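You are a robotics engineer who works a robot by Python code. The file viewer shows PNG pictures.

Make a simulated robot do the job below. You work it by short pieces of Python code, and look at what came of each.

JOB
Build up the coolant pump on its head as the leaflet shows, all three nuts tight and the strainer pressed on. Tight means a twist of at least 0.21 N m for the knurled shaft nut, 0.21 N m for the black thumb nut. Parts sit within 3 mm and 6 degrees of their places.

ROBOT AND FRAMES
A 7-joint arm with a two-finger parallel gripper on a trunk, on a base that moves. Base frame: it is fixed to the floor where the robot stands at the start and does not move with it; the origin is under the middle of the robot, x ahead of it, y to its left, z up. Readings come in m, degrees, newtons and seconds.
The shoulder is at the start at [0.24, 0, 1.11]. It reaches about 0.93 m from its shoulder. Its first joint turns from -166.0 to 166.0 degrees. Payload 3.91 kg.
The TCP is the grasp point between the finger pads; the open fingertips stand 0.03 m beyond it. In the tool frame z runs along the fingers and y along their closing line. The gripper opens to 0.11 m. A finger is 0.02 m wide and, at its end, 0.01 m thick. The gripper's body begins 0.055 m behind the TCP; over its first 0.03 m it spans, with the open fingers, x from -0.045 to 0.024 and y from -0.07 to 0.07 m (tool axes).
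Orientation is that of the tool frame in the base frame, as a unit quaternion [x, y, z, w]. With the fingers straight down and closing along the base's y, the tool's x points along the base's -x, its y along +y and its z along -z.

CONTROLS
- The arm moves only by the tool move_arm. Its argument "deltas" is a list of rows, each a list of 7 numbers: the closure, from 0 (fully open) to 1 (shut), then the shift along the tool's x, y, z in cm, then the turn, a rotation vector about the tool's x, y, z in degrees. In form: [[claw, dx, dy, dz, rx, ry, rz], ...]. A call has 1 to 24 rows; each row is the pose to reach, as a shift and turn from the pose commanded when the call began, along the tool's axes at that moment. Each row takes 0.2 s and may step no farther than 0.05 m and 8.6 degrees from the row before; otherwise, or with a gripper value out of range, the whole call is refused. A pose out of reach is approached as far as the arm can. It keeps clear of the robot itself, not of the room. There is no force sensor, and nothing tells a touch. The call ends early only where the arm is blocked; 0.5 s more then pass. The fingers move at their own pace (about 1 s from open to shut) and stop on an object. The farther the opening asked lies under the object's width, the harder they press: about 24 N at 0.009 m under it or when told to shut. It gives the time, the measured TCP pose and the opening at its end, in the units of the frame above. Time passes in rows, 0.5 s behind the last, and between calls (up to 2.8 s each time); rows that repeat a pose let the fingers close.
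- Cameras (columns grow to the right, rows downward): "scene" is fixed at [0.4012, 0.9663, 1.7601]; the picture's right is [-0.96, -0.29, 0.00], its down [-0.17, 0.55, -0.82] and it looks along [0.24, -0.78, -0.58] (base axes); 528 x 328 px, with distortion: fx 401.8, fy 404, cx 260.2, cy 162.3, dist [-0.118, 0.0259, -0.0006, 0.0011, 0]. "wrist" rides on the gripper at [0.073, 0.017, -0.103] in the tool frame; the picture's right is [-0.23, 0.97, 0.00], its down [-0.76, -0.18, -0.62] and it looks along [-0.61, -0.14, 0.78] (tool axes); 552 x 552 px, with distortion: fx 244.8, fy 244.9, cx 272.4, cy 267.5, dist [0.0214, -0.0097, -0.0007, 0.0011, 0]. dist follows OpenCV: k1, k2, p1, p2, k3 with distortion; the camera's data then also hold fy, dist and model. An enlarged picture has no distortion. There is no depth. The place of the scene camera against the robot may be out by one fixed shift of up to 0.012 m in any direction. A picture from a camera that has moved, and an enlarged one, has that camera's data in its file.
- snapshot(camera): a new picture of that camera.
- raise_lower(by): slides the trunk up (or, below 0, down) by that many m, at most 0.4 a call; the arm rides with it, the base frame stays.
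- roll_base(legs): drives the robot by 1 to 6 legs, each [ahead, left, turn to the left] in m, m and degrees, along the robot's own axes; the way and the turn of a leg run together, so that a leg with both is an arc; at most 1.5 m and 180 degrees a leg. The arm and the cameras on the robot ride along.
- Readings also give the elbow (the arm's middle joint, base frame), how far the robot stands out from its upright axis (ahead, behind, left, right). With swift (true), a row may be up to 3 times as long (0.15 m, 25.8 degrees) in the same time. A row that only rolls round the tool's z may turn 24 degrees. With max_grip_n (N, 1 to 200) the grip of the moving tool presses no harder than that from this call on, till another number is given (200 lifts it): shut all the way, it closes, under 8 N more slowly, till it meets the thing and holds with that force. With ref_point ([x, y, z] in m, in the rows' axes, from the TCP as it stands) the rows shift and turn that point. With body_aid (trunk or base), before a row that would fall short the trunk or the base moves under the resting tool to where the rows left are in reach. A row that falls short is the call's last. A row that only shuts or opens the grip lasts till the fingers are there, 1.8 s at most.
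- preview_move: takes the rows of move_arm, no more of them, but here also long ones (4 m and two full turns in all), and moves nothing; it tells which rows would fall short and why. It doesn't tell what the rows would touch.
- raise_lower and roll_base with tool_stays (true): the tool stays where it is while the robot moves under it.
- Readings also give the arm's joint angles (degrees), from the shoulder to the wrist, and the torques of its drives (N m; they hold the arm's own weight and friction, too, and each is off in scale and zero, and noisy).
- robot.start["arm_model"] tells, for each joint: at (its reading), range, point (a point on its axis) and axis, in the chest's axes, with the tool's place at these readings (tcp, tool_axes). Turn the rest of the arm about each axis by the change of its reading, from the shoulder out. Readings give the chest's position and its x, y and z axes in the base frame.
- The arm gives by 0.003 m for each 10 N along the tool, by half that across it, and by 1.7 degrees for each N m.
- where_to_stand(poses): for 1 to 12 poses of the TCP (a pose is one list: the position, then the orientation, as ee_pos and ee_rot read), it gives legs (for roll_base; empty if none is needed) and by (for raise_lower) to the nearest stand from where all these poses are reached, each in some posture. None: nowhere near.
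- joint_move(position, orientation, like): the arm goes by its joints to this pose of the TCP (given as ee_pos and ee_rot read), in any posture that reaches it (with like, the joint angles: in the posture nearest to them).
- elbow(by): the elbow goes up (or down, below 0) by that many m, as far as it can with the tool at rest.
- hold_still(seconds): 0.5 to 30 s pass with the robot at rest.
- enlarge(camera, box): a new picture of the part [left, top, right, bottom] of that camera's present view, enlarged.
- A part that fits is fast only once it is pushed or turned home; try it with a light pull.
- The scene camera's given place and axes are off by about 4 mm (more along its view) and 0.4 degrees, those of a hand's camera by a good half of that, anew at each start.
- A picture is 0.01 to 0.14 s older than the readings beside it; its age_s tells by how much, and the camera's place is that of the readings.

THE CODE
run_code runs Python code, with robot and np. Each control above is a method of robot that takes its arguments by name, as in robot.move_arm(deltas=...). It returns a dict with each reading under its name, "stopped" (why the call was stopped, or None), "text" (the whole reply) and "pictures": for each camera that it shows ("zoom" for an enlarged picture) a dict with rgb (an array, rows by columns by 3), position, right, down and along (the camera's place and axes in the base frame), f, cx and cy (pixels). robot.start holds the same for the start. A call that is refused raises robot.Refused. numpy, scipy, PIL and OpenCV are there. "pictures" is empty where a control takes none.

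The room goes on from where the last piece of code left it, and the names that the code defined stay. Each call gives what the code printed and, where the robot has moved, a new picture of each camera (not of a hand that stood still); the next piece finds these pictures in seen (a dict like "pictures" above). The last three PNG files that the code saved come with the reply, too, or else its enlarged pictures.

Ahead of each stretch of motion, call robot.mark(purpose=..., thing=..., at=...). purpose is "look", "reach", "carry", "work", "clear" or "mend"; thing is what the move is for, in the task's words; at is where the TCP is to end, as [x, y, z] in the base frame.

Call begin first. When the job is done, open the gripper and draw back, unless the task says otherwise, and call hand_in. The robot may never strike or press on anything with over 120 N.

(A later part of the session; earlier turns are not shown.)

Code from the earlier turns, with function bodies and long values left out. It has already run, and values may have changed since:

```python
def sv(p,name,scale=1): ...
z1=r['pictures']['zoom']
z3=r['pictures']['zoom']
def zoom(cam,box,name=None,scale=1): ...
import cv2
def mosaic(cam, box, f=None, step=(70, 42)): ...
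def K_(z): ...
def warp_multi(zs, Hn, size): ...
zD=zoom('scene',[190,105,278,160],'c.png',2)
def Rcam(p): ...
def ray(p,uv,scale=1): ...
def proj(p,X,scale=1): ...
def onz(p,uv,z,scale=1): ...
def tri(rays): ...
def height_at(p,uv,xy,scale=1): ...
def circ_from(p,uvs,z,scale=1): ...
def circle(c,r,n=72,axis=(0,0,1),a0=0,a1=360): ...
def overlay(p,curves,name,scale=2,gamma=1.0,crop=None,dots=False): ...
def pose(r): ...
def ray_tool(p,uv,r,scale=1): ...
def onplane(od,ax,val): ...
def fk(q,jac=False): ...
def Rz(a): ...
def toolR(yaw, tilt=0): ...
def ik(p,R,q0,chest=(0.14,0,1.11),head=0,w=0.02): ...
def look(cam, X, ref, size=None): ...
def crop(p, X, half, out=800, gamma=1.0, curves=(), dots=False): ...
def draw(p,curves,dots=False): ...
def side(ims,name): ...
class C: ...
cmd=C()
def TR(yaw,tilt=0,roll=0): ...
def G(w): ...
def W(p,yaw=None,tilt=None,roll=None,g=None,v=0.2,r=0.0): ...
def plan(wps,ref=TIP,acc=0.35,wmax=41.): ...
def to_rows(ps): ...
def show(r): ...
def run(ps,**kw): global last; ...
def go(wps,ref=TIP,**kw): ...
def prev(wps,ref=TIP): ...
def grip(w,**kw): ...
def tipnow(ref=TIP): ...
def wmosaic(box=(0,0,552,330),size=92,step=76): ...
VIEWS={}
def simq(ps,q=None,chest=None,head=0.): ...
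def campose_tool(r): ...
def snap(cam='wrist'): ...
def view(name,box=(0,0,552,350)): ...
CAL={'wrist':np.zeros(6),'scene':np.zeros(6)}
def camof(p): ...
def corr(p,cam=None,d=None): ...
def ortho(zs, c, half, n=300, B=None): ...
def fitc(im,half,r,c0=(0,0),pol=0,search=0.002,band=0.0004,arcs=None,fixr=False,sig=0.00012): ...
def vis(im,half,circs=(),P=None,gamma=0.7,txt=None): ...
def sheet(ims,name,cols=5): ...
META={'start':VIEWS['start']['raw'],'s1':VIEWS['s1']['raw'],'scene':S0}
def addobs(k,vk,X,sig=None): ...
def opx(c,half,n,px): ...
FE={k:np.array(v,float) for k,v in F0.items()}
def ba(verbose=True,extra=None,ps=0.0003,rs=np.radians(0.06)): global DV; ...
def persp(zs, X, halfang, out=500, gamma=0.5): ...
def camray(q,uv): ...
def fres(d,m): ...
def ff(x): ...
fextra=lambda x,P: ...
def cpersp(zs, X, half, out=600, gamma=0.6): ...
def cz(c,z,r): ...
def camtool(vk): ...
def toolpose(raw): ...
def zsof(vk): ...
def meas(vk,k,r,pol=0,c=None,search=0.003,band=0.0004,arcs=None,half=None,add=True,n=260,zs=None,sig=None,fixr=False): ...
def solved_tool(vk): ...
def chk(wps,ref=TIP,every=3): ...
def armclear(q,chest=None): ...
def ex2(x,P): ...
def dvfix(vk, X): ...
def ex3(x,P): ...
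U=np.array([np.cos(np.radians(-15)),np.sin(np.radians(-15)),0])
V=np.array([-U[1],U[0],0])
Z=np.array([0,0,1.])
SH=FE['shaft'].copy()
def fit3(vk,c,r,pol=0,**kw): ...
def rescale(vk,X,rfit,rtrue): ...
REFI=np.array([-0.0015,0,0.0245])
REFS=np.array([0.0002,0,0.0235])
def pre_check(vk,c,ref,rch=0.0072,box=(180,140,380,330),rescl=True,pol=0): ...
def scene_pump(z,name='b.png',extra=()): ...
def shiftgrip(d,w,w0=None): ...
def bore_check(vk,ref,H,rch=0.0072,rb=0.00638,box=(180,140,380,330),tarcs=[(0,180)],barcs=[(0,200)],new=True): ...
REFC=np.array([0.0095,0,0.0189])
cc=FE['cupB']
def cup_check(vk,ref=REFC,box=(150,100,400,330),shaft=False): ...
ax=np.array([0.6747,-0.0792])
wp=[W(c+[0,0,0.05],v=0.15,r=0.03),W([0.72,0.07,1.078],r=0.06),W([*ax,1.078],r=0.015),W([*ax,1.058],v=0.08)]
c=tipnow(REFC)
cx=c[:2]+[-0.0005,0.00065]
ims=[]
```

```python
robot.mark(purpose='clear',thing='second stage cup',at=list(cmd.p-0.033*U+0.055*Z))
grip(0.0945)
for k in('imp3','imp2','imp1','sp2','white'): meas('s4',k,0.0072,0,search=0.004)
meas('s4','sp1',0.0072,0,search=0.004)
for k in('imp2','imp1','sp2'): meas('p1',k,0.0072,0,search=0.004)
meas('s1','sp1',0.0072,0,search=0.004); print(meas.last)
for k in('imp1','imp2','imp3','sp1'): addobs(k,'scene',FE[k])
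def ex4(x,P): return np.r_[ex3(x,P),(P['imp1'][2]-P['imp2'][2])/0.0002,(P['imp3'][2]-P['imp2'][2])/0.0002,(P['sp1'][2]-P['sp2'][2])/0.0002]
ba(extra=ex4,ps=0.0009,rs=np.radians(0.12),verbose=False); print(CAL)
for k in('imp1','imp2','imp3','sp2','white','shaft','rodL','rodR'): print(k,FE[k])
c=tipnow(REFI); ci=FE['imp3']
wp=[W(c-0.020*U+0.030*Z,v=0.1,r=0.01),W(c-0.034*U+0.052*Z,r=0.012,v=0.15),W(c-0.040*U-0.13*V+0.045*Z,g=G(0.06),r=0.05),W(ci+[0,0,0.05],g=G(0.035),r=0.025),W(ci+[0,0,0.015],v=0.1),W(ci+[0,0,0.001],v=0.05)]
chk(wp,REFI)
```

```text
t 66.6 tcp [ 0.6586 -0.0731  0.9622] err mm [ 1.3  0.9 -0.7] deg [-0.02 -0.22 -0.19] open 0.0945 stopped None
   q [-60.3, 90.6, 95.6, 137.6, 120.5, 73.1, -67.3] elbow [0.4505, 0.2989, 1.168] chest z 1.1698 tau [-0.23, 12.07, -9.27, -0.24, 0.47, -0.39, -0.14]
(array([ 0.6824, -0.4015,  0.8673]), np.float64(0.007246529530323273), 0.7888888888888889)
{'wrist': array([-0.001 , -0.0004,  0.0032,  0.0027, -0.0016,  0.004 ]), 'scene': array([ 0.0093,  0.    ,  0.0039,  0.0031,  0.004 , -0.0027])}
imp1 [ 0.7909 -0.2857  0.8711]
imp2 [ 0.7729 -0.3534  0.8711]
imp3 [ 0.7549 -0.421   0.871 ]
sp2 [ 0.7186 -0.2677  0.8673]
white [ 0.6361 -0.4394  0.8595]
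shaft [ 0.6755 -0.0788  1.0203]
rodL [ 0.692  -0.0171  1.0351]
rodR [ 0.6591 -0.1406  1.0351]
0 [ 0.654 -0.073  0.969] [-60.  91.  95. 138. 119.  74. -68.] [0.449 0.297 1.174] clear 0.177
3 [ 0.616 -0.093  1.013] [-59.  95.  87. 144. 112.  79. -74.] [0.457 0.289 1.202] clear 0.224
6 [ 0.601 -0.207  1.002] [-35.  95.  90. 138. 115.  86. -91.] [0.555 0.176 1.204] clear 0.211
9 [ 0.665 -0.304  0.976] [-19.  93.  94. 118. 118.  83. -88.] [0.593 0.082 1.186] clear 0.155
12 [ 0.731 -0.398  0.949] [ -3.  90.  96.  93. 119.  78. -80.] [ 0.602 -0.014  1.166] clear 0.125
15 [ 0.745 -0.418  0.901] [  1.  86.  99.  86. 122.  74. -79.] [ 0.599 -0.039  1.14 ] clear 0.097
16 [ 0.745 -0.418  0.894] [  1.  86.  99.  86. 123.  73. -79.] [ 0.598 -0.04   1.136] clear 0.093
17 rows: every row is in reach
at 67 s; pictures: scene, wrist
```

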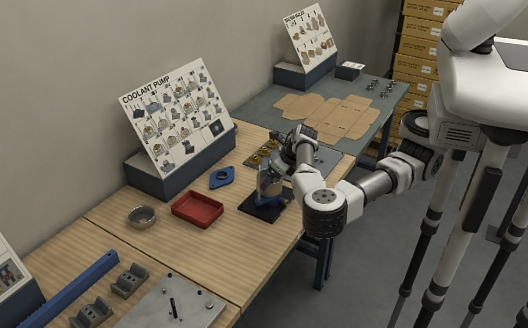

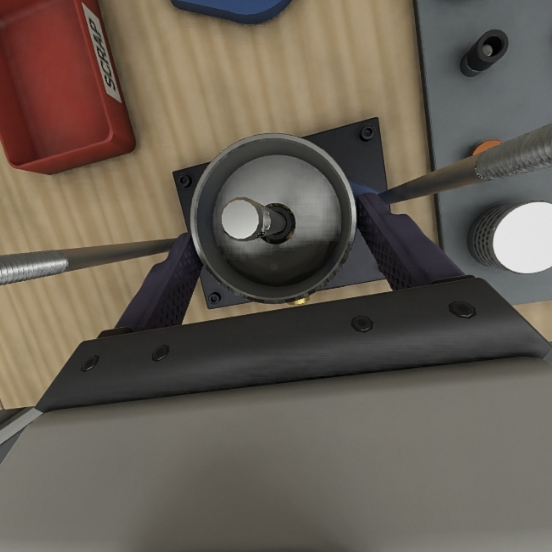

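```python
go(wp[:3],REFI)
robot.mark(purpose='reach',thing='second impeller',at=list(ci-cmd.R@REFI))
r=robot.elbow(by=0.10); last=r; show(r)
chk(wp[3:],REFI); go(wp[3:],REFI)
d=pre_check('i2',ci,REFI)
scene_pump(0.94,extra=[cz(SH,0.9525,0.0446),cz(SH,0.9313,0.0105)]);
```

```text
t 69.0 tcp [ 0.5848 -0.1888  1.0073] err mm [-0.2  0.4 -0.6] deg [-0.01  0.03 -0.08] open 0.0642 stopped None
   q [-38.2, 96.2, 88.5, 142.5, 114.2, 86.0, -91.2] elbow [0.541, 0.1922, 1.2075] chest z 1.1698 tau [0.04, 11.56, -8.57, -1.37, 0.57, -0.09, -0.2]
t 70.2 tcp [ 0.5849 -0.1889  1.0069] err mm [-0.1  0.3 -1. ] deg [ 0.08 -0.09 -0.05] open 0.0596 stopped None
   q [-37.9, 113.8, 93.8, 142.5, 108.9, 70.2, -97.6] elbow [0.5252, 0.176, 1.3084] chest z 1.1651 tau [-0.82, 10.33, -8.21, -2.87, 0.5, -0.05, -0.1]
0 [ 0.589 -0.195  1.006] [-37. 114.  94. 141. 109.  70. -98.] [0.527 0.17  1.307] clear 0.227
3 [ 0.642 -0.271  0.985] [-22. 110. 101. 126. 110.  70. -96.] [0.57  0.096 1.281] clear 0.191
6 [ 0.708 -0.366  0.958] [ -6. 104. 106. 103. 110.  68. -88.] [0.594 0.005 1.242] clear 0.165
9 [ 0.745 -0.418  0.911] [  3.  97. 109.  87. 112.  65. -84.] [ 0.597 -0.052  1.2  ] clear 0.136
11 [ 0.745 -0.418  0.894] [  3.  96. 110.  86. 113.  64. -84.] [ 0.598 -0.054  1.191] clear 0.126
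12 rows: every row is in reach
t 73.5 tcp [ 0.7439 -0.4175  0.894 ] err mm [-0.8  0.8 -0.2] deg [-0.12  0.05 -0.11] open 0.0357 stopped None
   q [2.2, 92.7, 106.4, 86.3, 116.0, 67.3, -82.6] elbow [0.6003, -0.0495, 1.1691] chest z 1.1641 tau [-0.44, 19.5, -10.28, -1.59, 0.47, -0.26, -0.13]
[ 0.7545 -0.4212  0.871 ] 7.202 0.9555555555555556 need [-0.0936 -0.3679  0.4743] by size [-0.0937 -0.372   0.5113]
at 74 s; pictures: scene, wrist, a.png, b.png
```

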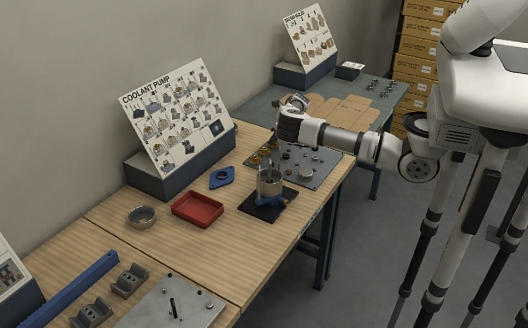

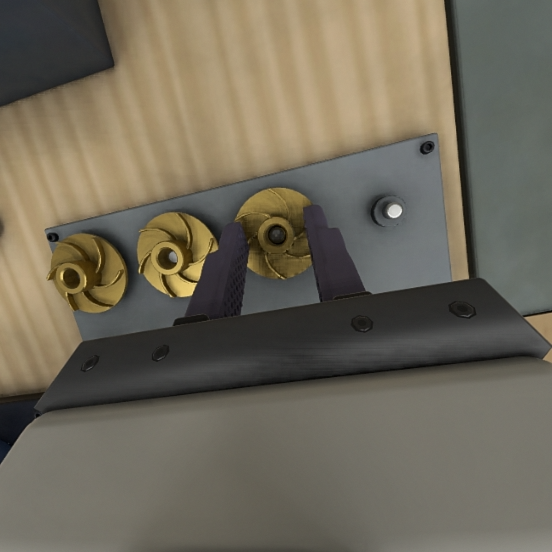

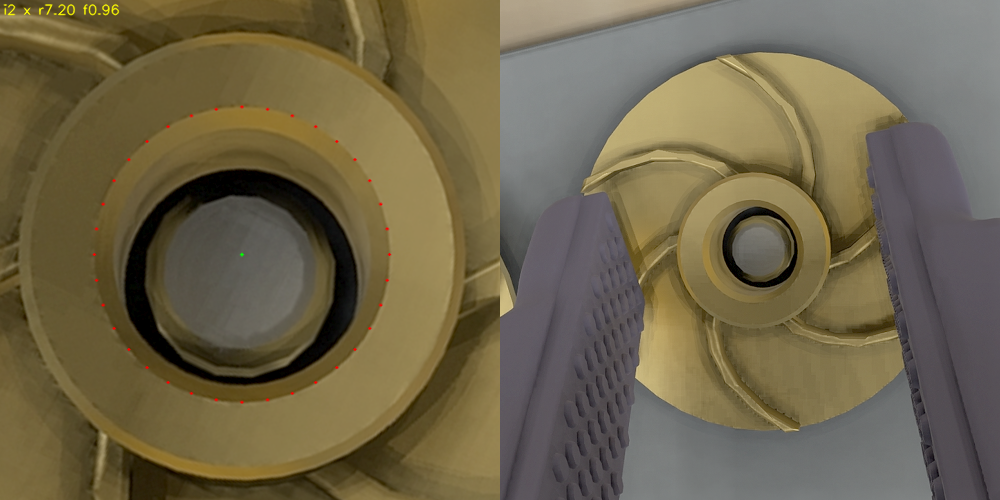

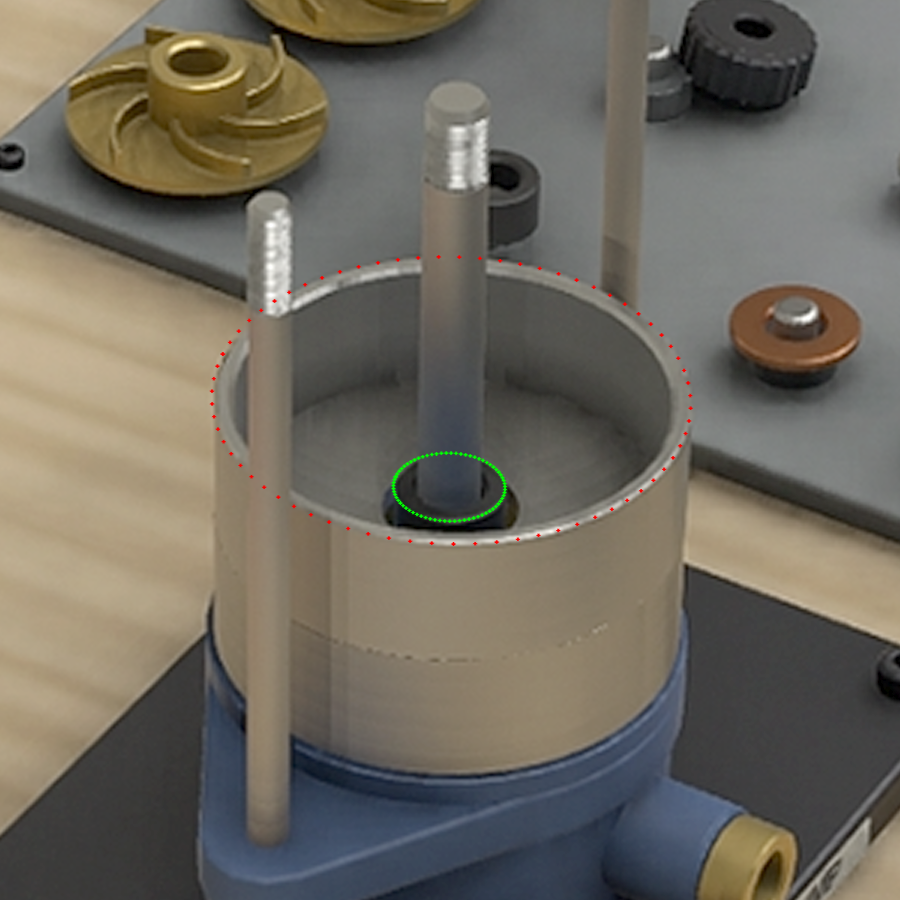

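```python
grip(0.010)
robot.mark(purpose='carry',thing='second impeller',at=list(np.array([*SH[:2],0.948])-cmd.R@REFI))
c=tipnow(REFI); ax=np.array([0.6747,-0.0790])
wp=[W(c+[0,0,0.014],v=0.06,r=0.001),W(c+[0,0,0.06],v=0.15,r=0.03),W([0.70,-0.23,1.068],r=0.05),W([*ax,1.066],r=0.012),W([*ax,1.044],v=0.08)]
go(wp,REFI)
Xt,Xb,Xs=bore_check('p9',REFI,0.016)
```

```text
t 74.5 tcp [ 0.7439 -0.4175  0.8942] err mm [-0.8  0.8 -0. ] deg [-0.12  0.05 -0.11] open 0.0214 stopped None
   q [2.2, 92.8, 106.4, 86.3, 116.0, 67.3, -82.6] elbow [0.6003, -0.0495, 1.1691] chest z 1.1641 tau [-0.38, 18.94, -10.14, -1.34, 0.47, -0.28, -0.16]
t 78.1 tcp [ 0.6642 -0.0763  1.0667] err mm [-0.3 -0.   0.5] deg [ 0.    0.14 -0.08] open 0.0214 stopped None
   q [-60.5, 101.9, 80.6, 134.8, 100.6, 74.3, -64.0] elbow [0.4397, 0.287, 1.248] chest z 1.1681 tau [-0.22, 11.63, -9.75, -2.92, 0.61, -0.55, -0.14]
top [ 0.675  -0.0794  1.043 ] in tool [-0.0016  0.0002  0.0245] bottom-top [ -0.0376   0.003  -15.    ] target [ 0.6754 -0.0789  1.0177] offset to target [  0.4187   0.4515 -10.2491] 0.9111111111111111 0.9850746268656716 0.9833333333333333
at 78 s; pictures: scene, wrist, a.png
```

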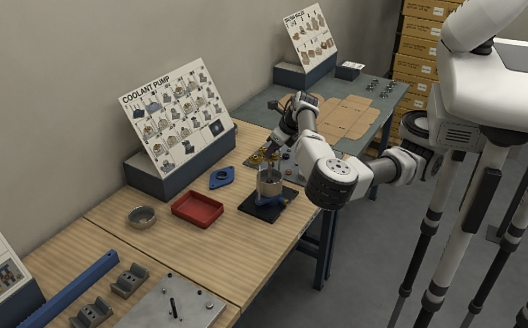

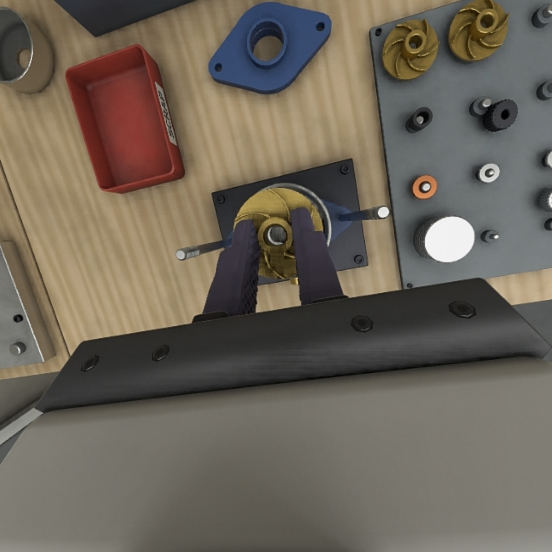

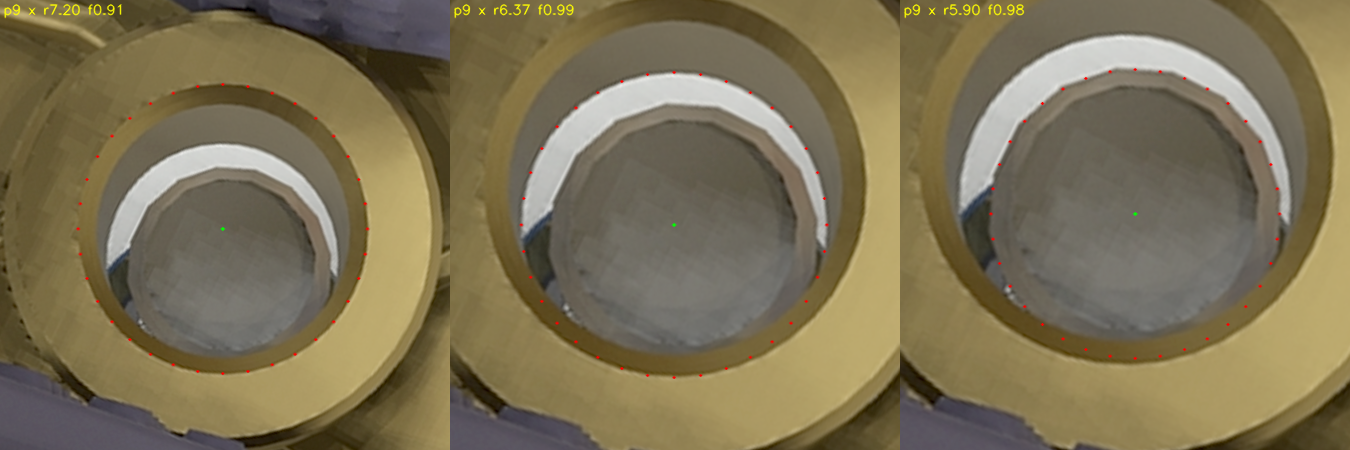

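```python
c=tipnow(REFI); cx=c[:2]+[0.0004,0.00045]
go([W([*cx,1.036],v=0.03),W([*cx,1.015],v=0.03),W([*cx,0.960],v=0.08),W([*cx,0.9478],v=0.03)],REFI)
robot.mark(purpose='clear',thing='second impeller',at=list(cmd.p-0.033*U+0.055*Z))
grip(0.032)
c=tipnow(REFS); cs=FE['white']
wp=[W(c-0.033*U+0.055*Z,r=0.012,v=0.15),W(c-0.038*U-0.11*V+0.050*Z,r=0.04),W(cs+[0,0,0.05],g=G(0.035),r=0.025),W(cs+[0,0,0.015],v=0.1),W(cs+[0,0,0.001],v=0.05)]
chk(wp,REFS)
robot.mark(purpose='reach',thing='white sleeve',at=list(cs-cmd.R@REFS))
go(wp,REFS)
d=pre_check('s5',cs,REFS)
scene_pump(0.94,extra=[cz(SH,0.9525,0.0446),cz(SH,0.9473,0.0107)]);
```

```text
t 80.8 tcp [ 0.664  -0.0754  0.97  ] err mm [-0.9  0.4  0. ] deg [-0.12  0.05 -0.11] open 0.0214 stopped None
   q [-59.0, 95.1, 95.4, 136.2, 117.3, 70.1, -68.4] elbow [0.4541, 0.2879, 1.1984] chest z 1.168 tau [-0.25, 12.22, -9.9, -0.81, 0.5, -0.42, -0.14]
t 81.6 tcp [ 0.6641 -0.0755  0.97  ] err mm [-0.8  0.3  0. ] deg [-0.12  0.05 -0.11] open 0.0323 stopped None
   q [-59.0, 95.1, 95.4, 136.2, 117.2, 70.1, -68.4] elbow [0.4541, 0.2879, 1.1984] chest z 1.1681 tau [-0.41, 12.48, -9.33, -0.6, 0.5, -0.38, -0.17]
0 [ 0.662 -0.075  0.975] [-59.  96.  95. 137. 117.  70. -69.] [0.453 0.291 1.2  ] clear 0.177
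3 [ 0.624 -0.095  1.024] [-58. 100.  86. 142. 109.  75. -74.] [0.455 0.284 1.231] clear 0.226
6 [ 0.603 -0.205  1.009] [-36. 101.  90. 138. 112.  82. -92.] [0.549 0.177 1.234] clear 0.217
9 [ 0.613 -0.312  0.972] [-15.  97.  97. 124. 117.  83. -97.] [0.594 0.062 1.211] clear 0.179
12 [ 0.623 -0.419  0.935] [  2.  93. 100. 106. 119.  82. -97.] [ 0.599 -0.045  1.181] clear 0.151
15 [ 0.625 -0.436  0.887] [  5.  89. 104. 101. 123.  79. -98.] [ 0.595 -0.066  1.154] clear 0.127
16 [ 0.625 -0.436  0.881] [  5.  89. 105. 101. 124.  78. -98.] [ 0.595 -0.067  1.151] clear 0.124
17 rows: every row is in reach
t 85.6 tcp [ 0.6262 -0.4367  0.8804] err mm [ 1.3 -0.3 -0.6] deg [-0.13 -0.21 -0.22] open 0.0352 stopped None
   q [4.9, 87.8, 104.0, 100.9, 124.7, 79.1, -97.9] elbow [0.5949, -0.0647, 1.1483] chest z 1.1681 tau [-0.49, 17.19, -10.71, -0.06, 0.48, -0.04, -0.13]
[ 0.639  -0.4417  0.8595] 7.171 0.32222222222222224 need [ 1.9825 -2.405  -0.531 ] by size [ 1.9997 -2.3496 -1.1187]
at 86 s; pictures: scene, wrist, a.png, b.png
```

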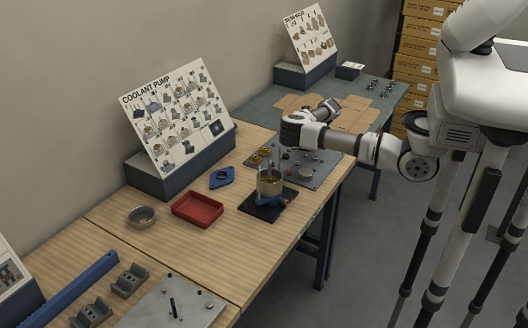

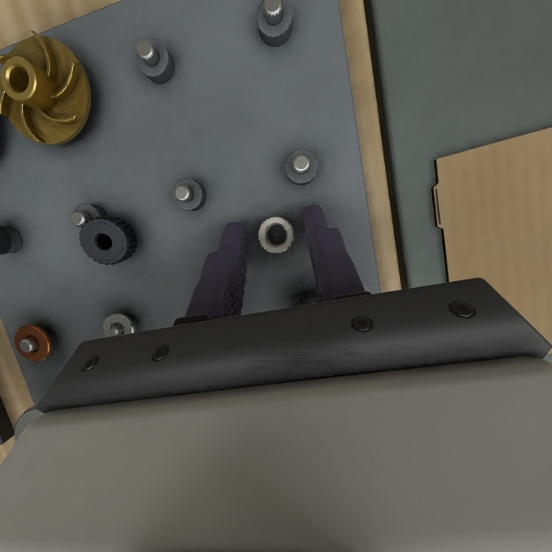

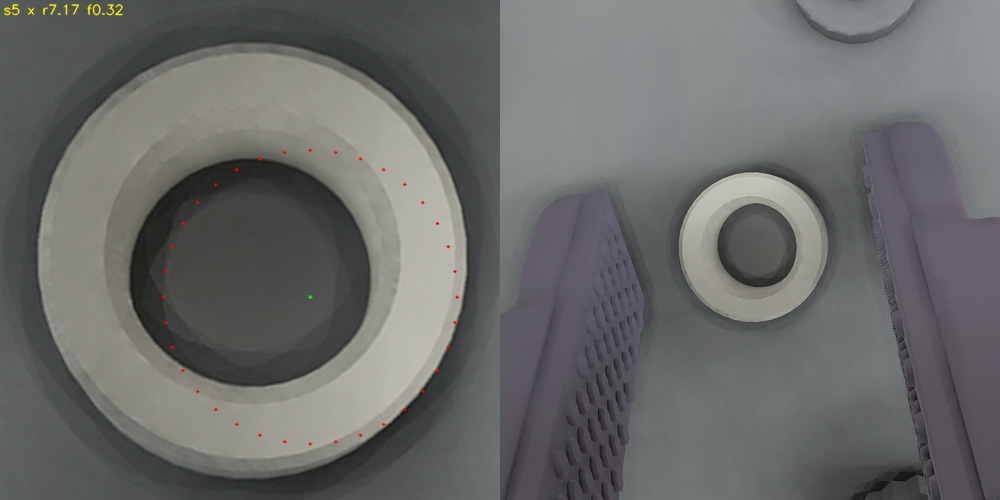

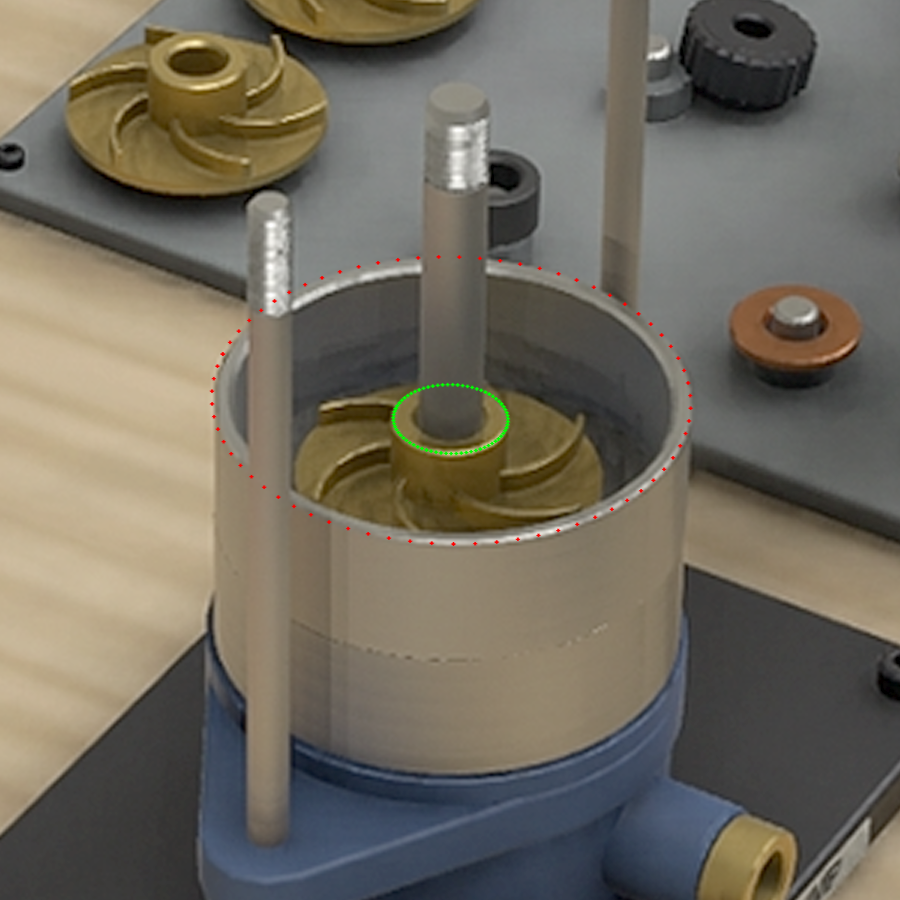

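```python
VIEWS['s5']['zs']=wmosaic((0,100,400,380))
grip(0.010)
robot.mark(purpose='carry',thing='white sleeve',at=list(np.array([*SH[:2],0.960])-cmd.R@REFS))
c=tipnow(REFS); ax=np.array([0.6752,-0.0788])
wp=[W(c+[0,0,0.05],v=0.15,r=0.03),W([0.655,-0.22,1.064],r=0.05),W([*ax,1.062],r=0.012),W([*ax,1.040],v=0.08)]
go(wp,REFS)
Xt,Xb,Xs=bore_check('p10',REFS+[-0.0004,0,0.0002],0.012)
```

```text
t 86.4 tcp [ 0.6262 -0.4367  0.8806] err mm [ 1.3 -0.3 -0.4] deg [-0.05 -0.22 -0.08] open 0.0193 stopped None
   q [4.9, 87.8, 104.0, 100.9, 124.7, 79.1, -97.9] elbow [0.5949, -0.0647, 1.1483] chest z 1.1681 tau [-0.37, 16.89, -10.27, -0.19, 0.52, -0.08, -0.17]
t 89.9 tcp [ 0.665  -0.076   1.0607] err mm [ 1.  -0.2  0.2] deg [-0.13 -0.21 -0.22] open 0.0193 stopped None
   q [-59.8, 97.0, 79.2, 135.2, 103.3, 78.7, -63.2] elbow [0.4483, 0.295, 1.2159] chest z 1.1661 tau [-0.92, 11.71, -8.98, -2.52, 0.53, -0.51, -0.11]
top [ 0.6741 -0.0807  1.0403] in tool [-0.0004  0.0003  0.0231] bottom-top [ -0.031    0.0613 -11.    ] target [ 0.6745 -0.0803  1.0177] offset to target [  0.4252   0.3654 -11.5445] 0.8888888888888888 0.8955223880597015 0.9333333333333333
at 90 s; pictures: scene, wrist, a.png
```

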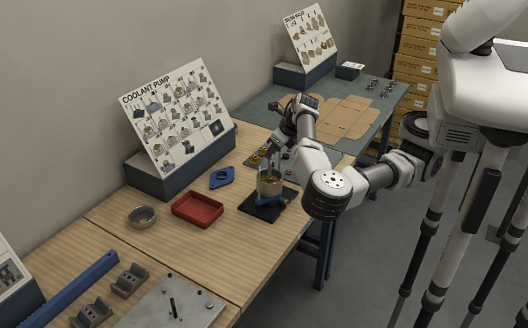

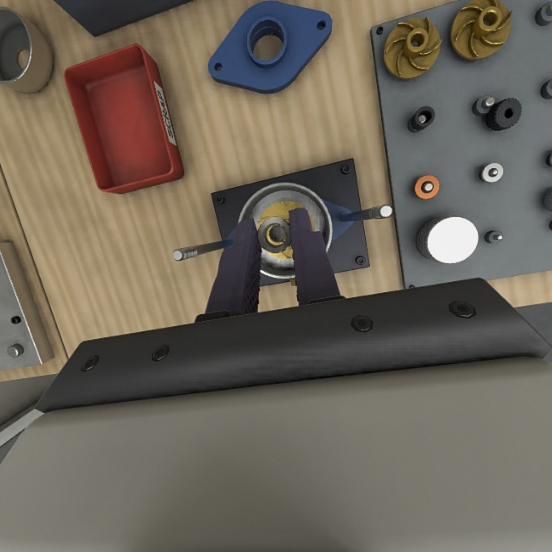

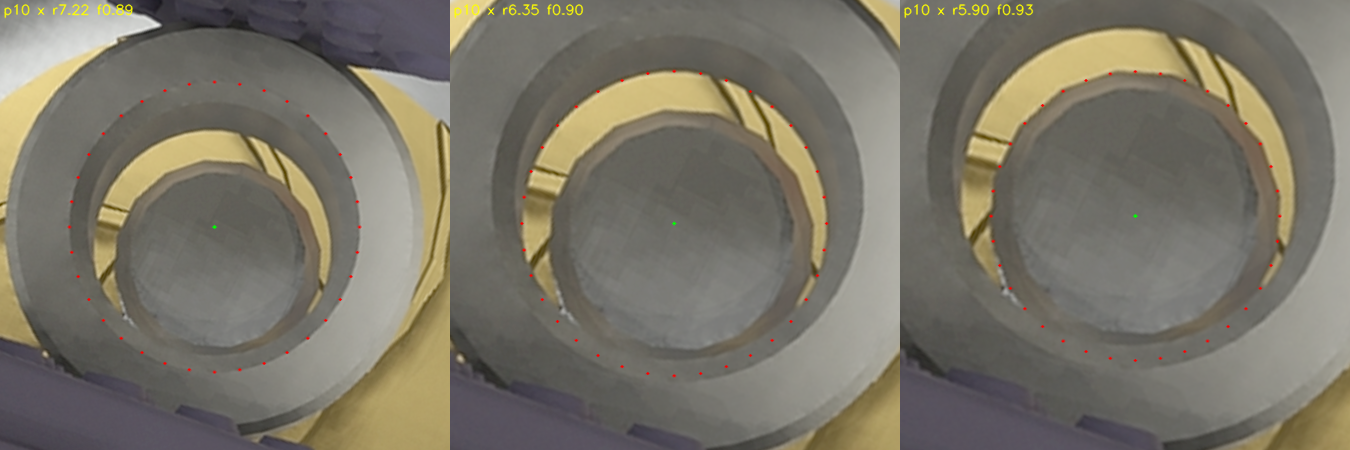

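```python
c=tipnow(REFS); cx=c[:2]+[0.00043,0.00037]
go([W([*cx,1.033],v=0.03),W([*cx,1.015],v=0.03),W([*cx,0.972],v=0.08),W([*cx,0.9595],v=0.03)],REFS)
robot.mark(purpose='clear',thing='white sleeve',at=list(cmd.p-0.033*U+0.055*Z))
grip(0.031)
X,rr,f_,im=fit3('scene',[1.046,0.143,0.8689],0.0413,0,n=600,search=0.006); print(X,rr,f_); FE['cupA']=X
uv=lambda X:np.array([X@U,X@V,X[2]])
c3_=corr(z3); c1_=corr(z1)
b0=onz(c3_,(148,129),0.840); print('stand corner',uv(b0),'top',uv(height_at(c3_,(137,70),b0[:2])),'cupA',uv(X))
def on_v(p,px,vv):
    o,d=ray(p,px); return o+d*(vv-o@V)/(d@V)
print('leaflet left edge',uv(on_v(c1_,(224,316),b0@V)),uv(on_v(c1_,(113,120),b0@V)))
b1=onz(corr(zD),(549,507),0.840,2); print('right corner',uv(b1),'leaflet right edge',uv(on_v(c1_,(397,187),b1@V)),uv(on_v(c1_,(317,22),b1@V)))
c=tipnow(REFC); cc=FE['cupA']
wp=[W(c-0.035*U+0.050*Z,r=0.014,v=0.15),W(c-0.038*U+0.12*V+0.042*Z,g=G(0.05),r=0.04),W(cc-0.03*U+[0,0,0.075],g=0,yaw=368,r=0.03),W(cc+[0,0,0.03],v=0.1,r=0.008),W(cc+[0,0,0.0],v=0.06)]
chk(wp,REFC)
```

```text
t 92.4 tcp [ 0.6642 -0.0772  0.9799] err mm [-0.3 -1.8 -0.1] deg [-0.17 -0.31 -0.11] open 0.0193 stopped None
   q [-59.9, 91.4, 91.8, 136.7, 116.9, 74.4, -65.9] elbow [0.4508, 0.292, 1.1743] chest z 1.1662 tau [-1.8, 11.79, -8.27, -0.66, 0.43, 0.15, -0.17]
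t 93.3 tcp [ 0.6637 -0.0747  0.9799] err mm [-0.8  0.7 -0.1] deg [-0.16  0.16 -0.36] open 0.0313 stopped None
   q [-59.7, 91.4, 91.9, 136.4, 116.5, 74.6, -65.7] elbow [0.4491, 0.2946, 1.175] chest z 1.1661 tau [0.13, 12.54, -9.54, -0.84, 0.42, -0.33, -0.18]
[1.0464 0.145  0.8689] 0.041514528428912505 0.4444444444444444
stand corner [0.972  0.3001 0.84  ] top [0.9727 0.3009 0.9366] cupA [0.9732 0.4109 0.8689]
leaflet left edge [0.9716 0.3001 0.9404] [1.1189 0.3001 1.2023]
right corner [ 0.9699 -0.1238  0.84  ] leaflet right edge [ 0.9746 -0.1238  0.9414] [ 1.1218 -0.1238  1.2021]
0 [ 0.661 -0.074  0.985] [-60.  92.  91. 137. 116.  75. -66.] [0.45  0.294 1.177] clear 0.185
3 [ 0.639 -0.031  1.028] [-70.  94.  83. 141. 107.  75. -59.] [0.396 0.325 1.195] clear 0.228
6 [0.695 0.061 1.015] [-78.  91.  86. 130. 105.  70. -42.] [0.349 0.344 1.178] clear 0.211
9 [0.803 0.093 0.994] [-67.  90.  89. 109. 108.  68. -40.] [0.413 0.317 1.167] clear 0.183
12 [0.911 0.124 0.973] [-54.  88.  90.  83. 108.  65. -35.] [0.482 0.268 1.155] clear 0.210
15 [1.007 0.148 0.943] [-36.  86.  89.  50. 105.  61. -25.] [0.55  0.183 1.139] clear 0.203
18 [1.029 0.143 0.899] [-28.  82.  89.  35. 104.  56. -18.] [0.571 0.136 1.117] clear 0.165
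20 [1.029 0.143 0.881] [-27.  81.  89.  33. 104.  55. -17.] [0.572 0.13  1.109] clear 0.157
21 rows: every row is in reach
at 93 s; pictures: scene, wrist
```

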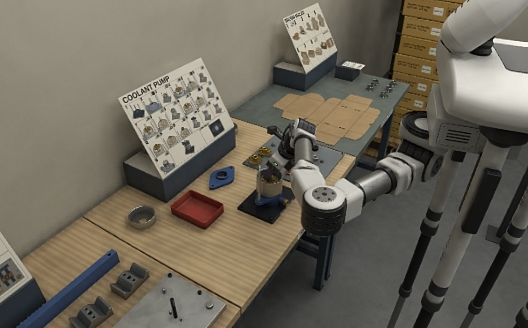

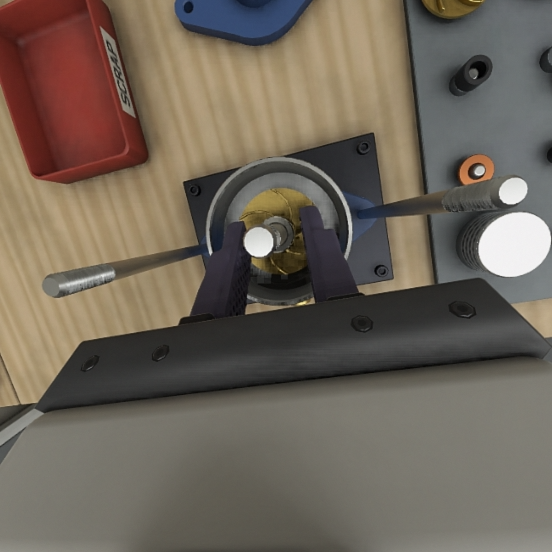

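```python
robot.mark(purpose='reach',thing='third stage cup',at=list(cc-TR(368,29)@REFC))
go(wp,REFC)
cup_check('c3')
scene_pump(0.95,extra=[cz(SH,0.9525,0.0446),cz(SH,0.9593,0.0105)]);
```

```text
t 97.9 tcp [1.0279 0.142  0.8802] err mm [-1.2 -0.5 -0.6] deg [-0.06 -0.13  0.03] open 0.1073 stopped None
   q [-27.3, 80.7, 88.9, 33.1, 104.3, 54.7, -17.2] elbow [0.5711, 0.1334, 1.1101] chest z 1.1661 tau [-0.97, 24.4, -6.17, 0.38, 0.2, -0.8, -0.18]
hole [1.0477 0.1445 0.8416] 0.013094035764668053 0.9666666666666667 rim [1.0477 0.1444 0.8686] 0.04114554399139702 0.9333333333333333 need [0.3565 0.5425 0.    ] by size [0.3478 0.4623 0.7879]
at 98 s; pictures: scene, wrist, a.png, b.png
```

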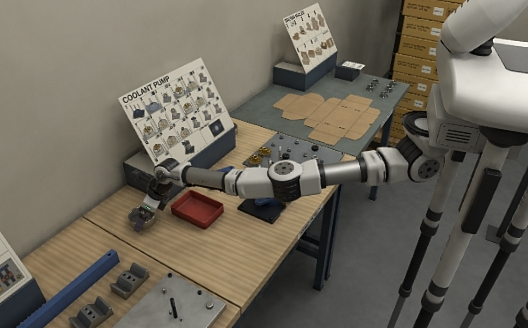

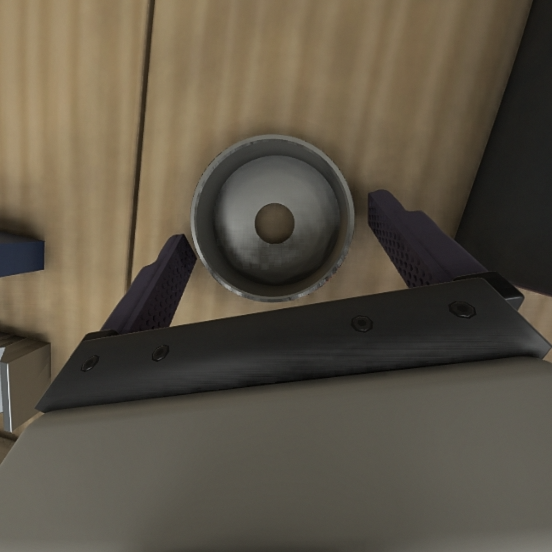

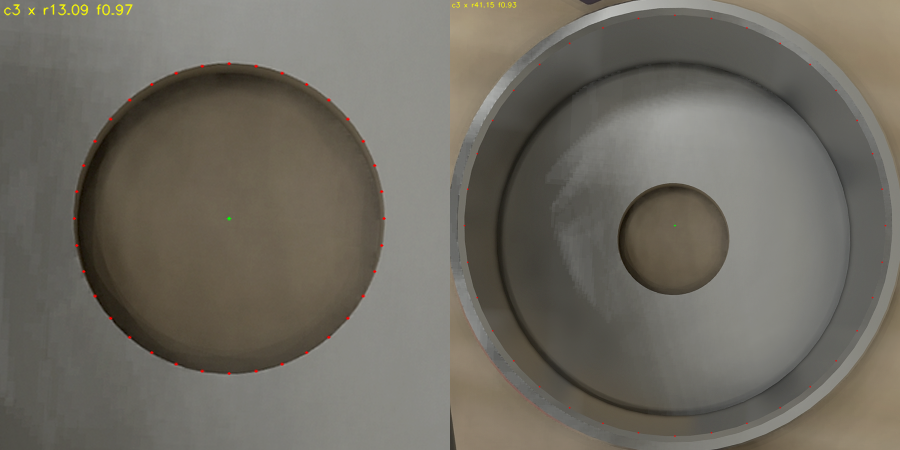

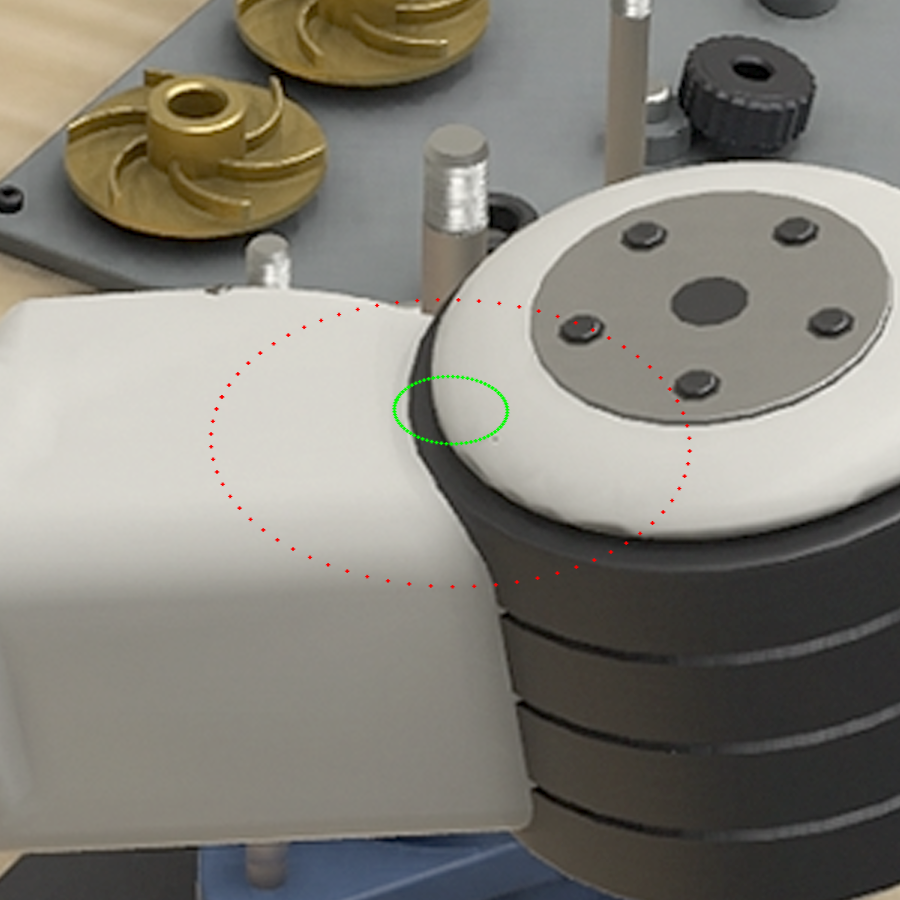

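```python
grip(0.074)
robot.mark(purpose='carry',thing='third stage cup',at=list(np.array([*SH[:2],0.9805])-TR(345,29)@REFC))
c=tipnow(REFC); ax=np.array([0.6745,-0.0790])
wp=[W(c+[0,0,0.04],v=0.15,r=0.02),W(c-0.11*U-0.01*V+0.12*Z,r=0.05),W([0.76,0.02,1.078],yaw=350,r=0.05),W([*ax,1.078],yaw=345,r=0.015),W([*ax,1.058],v=0.08)]
go(wp,REFC)
Xh,Xs,cr=cup_check('p11',shaft=True)
scene_pump(0.95,extra=[cz(SH,0.9525,0.0446),cz(SH,0.9593,0.0105)]);
```

```text
t 98.7 tcp [1.0287 0.1425 0.8805] err mm [-0.4 -0.  -0.3] deg [-0.05 -0.27  0.04] open 0.0874 stopped None
   q [-27.4, 80.7, 88.9, 33.2, 104.3, 54.7, -17.2] elbow [0.5711, 0.1334, 1.1101] chest z 1.1661 tau [0.09, 24.48, -6.42, 0.06, 0.09, -0.75, -0.14]
t 102.5 tcp [ 0.6561 -0.0747  1.0706] err mm [-1.5 -0.2  0.7] deg [-0.08 -0.07  0.15] open 0.0874 stopped None
   q [-60.9, 100.0, 77.5, 135.9, 100.0, 77.7, -63.9] elbow [0.4406, 0.2932, 1.232] chest z 1.1616 tau [-0.77, 11.89, -10.76, -3.0, 0.8, -0.63, -0.14]
hole [ 0.6745 -0.0797  1.0321] 0.01311108992469857 0.8222222222222222 rim [ 0.6744 -0.0798  1.0591] 0.04111756684725378 0.7666666666666667 need [ 0.4055 -0.2778  0.    ] by size [ 0.3578 -0.3644  0.9963]
shaft [ 0.6753 -0.0789  1.0177] 0.8428571428571429 offset [  0.7923   0.7513 -14.3285]
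at 103 s; pictures: scene, wrist, a.png, b.png
```

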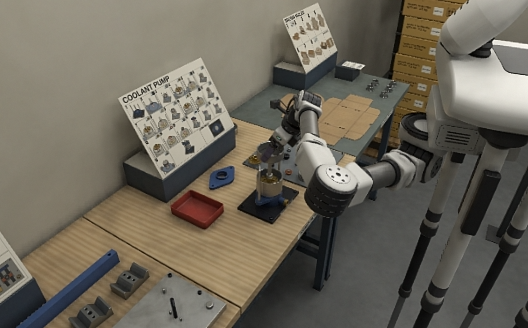

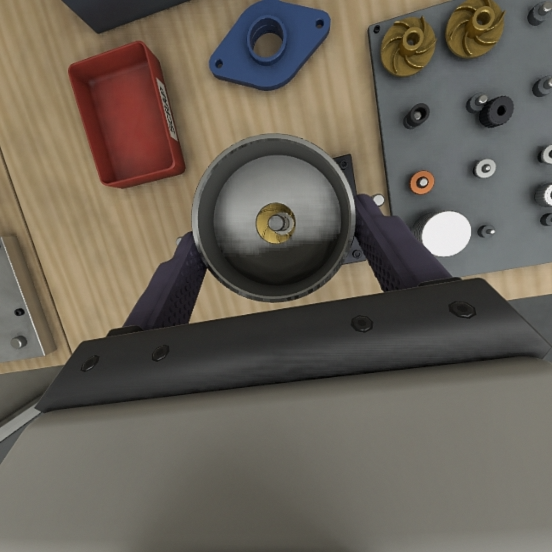

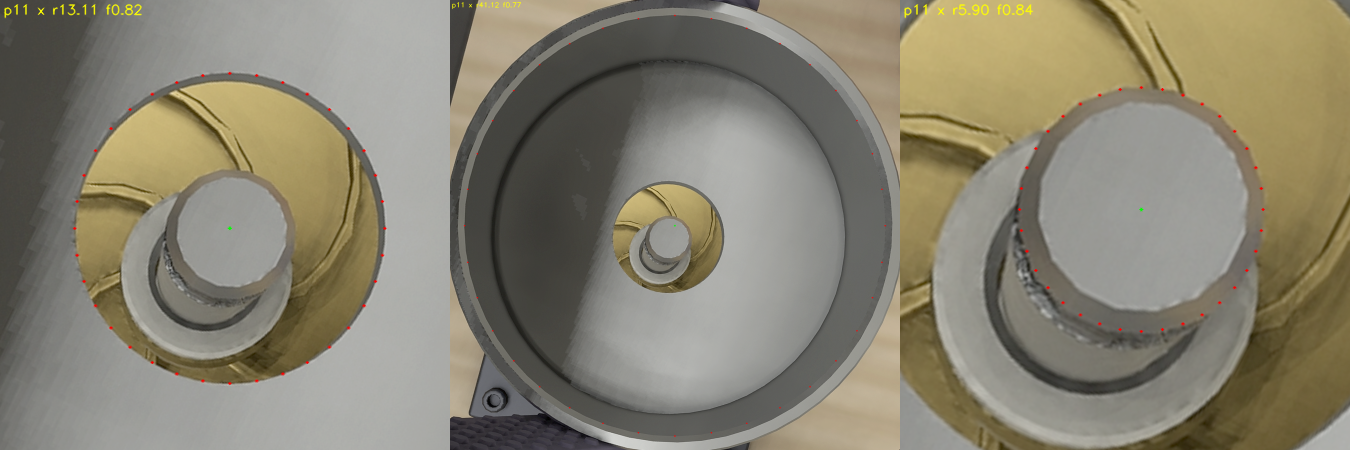

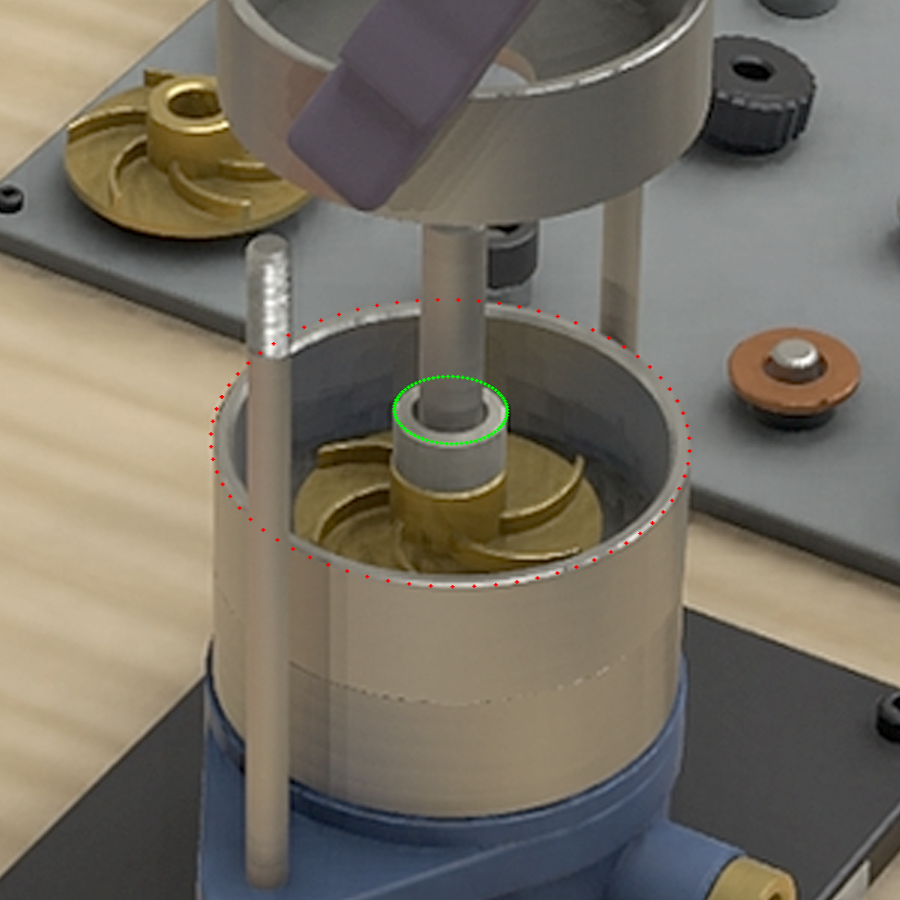

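```python
c=tipnow(REFC); cx=c[:2]+[0.0007,0.0005]
go([W([*cx,1.045],v=0.05),W([*cx,0.993],v=0.09),W([*cx,0.9785],v=0.025)],REFC)
scene_pump(0.97,'a.png',extra=[cz(SH,0.9805,0.0446),cz(SH,0.9525,0.0446)]);
c=tipnow(REFI); ci=FE['imp2']
wp=[W(c-0.020*U+0.030*Z,v=0.1,r=0.01),W(c-0.034*U+0.048*Z,r=0.012,v=0.15),W(c-0.040*U-0.13*V+0.035*Z,g=G(0.06),r=0.05),W(ci+[0,0,0.05],g=G(0.035),r=0.025),W(ci+[0,0,0.015],v=0.1),W(ci+[0,0,0.0012],v=0.05)]
chk(wp,REFI)
```

```text
t 104.7 tcp [ 0.6571 -0.0741  0.9922] err mm [-1.2 -0.1  1.8] deg [-0.23 -0.3   0.11] open 0.0874 stopped None
   q [-60.6, 94.7, 90.1, 137.9, 113.7, 73.6, -67.1] elbow [0.4457, 0.2967, 1.1896] chest z 1.1617 tau [0.01, 12.42, -9.0, -1.73, 0.35, -0.13, -0.15]
0 [ 0.655 -0.073  0.996] [-61.  95.  89. 138. 113.  74. -67.] [0.446 0.296 1.194] clear 0.197
3 [ 0.616 -0.096  1.035] [-58.  99.  82. 143. 106.  78. -74.] [0.455 0.285 1.222] clear 0.239
6 [ 0.609 -0.208  1.015] [-35. 100.  88. 137. 111.  83. -90.] [0.549 0.176 1.228] clear 0.217
9 [ 0.691 -0.285  0.977] [-22.  97.  95. 116. 115.  78. -84.] [0.585 0.1   1.201] clear 0.151
12 [ 0.761 -0.35   0.93 ] [-10.  92.  99.  95. 118.  72. -77.] [0.6   0.027 1.168] clear 0.106
15 [ 0.763 -0.351  0.894] [ -9.  89. 102.  94. 121.  70. -78.] [0.6   0.023 1.149] clear 0.080
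16 rows: every row is in reach
at 105 s; pictures: scene, wrist, a.png
```

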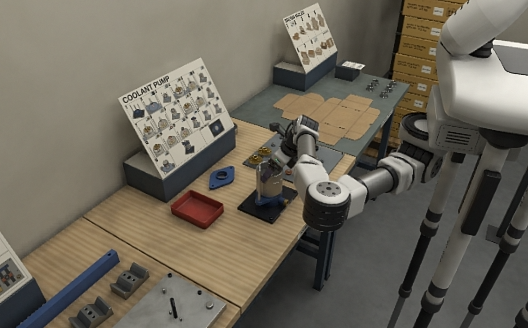

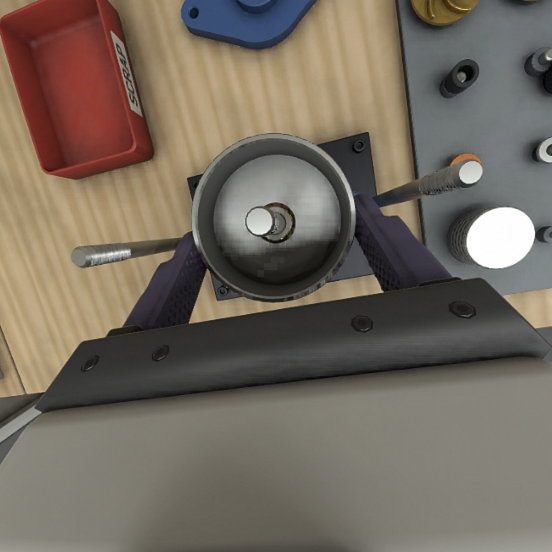

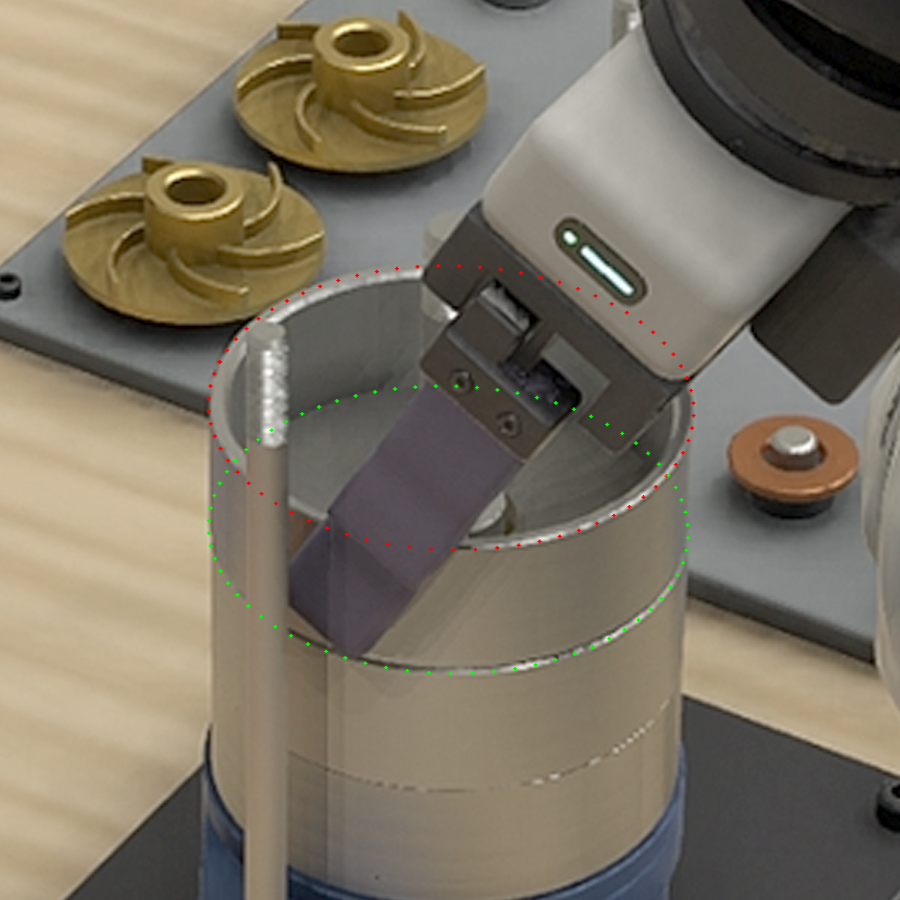

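```python
robot.mark(purpose='clear',thing='third stage cup',at=list(cmd.p-0.033*U+0.048*Z))
grip(0.0945)
scene_pump(0.97,'a.png');
```

```text
t 105.6 tcp [ 0.659  -0.0738  0.9915] err mm [0.7 0.2 1.1] deg [-0.06 -0.07  0.04] open 0.0942 stopped None
   q [-60.5, 94.7, 90.3, 137.6, 113.7, 73.6, -66.9] elbow [0.4491, 0.2932, 1.1917] chest z 1.1616 tau [-0.12, 12.26, -9.32, -0.88, 0.51, -0.31, -0.2]
at 106 s; pictures: scene, wrist, a.png
```

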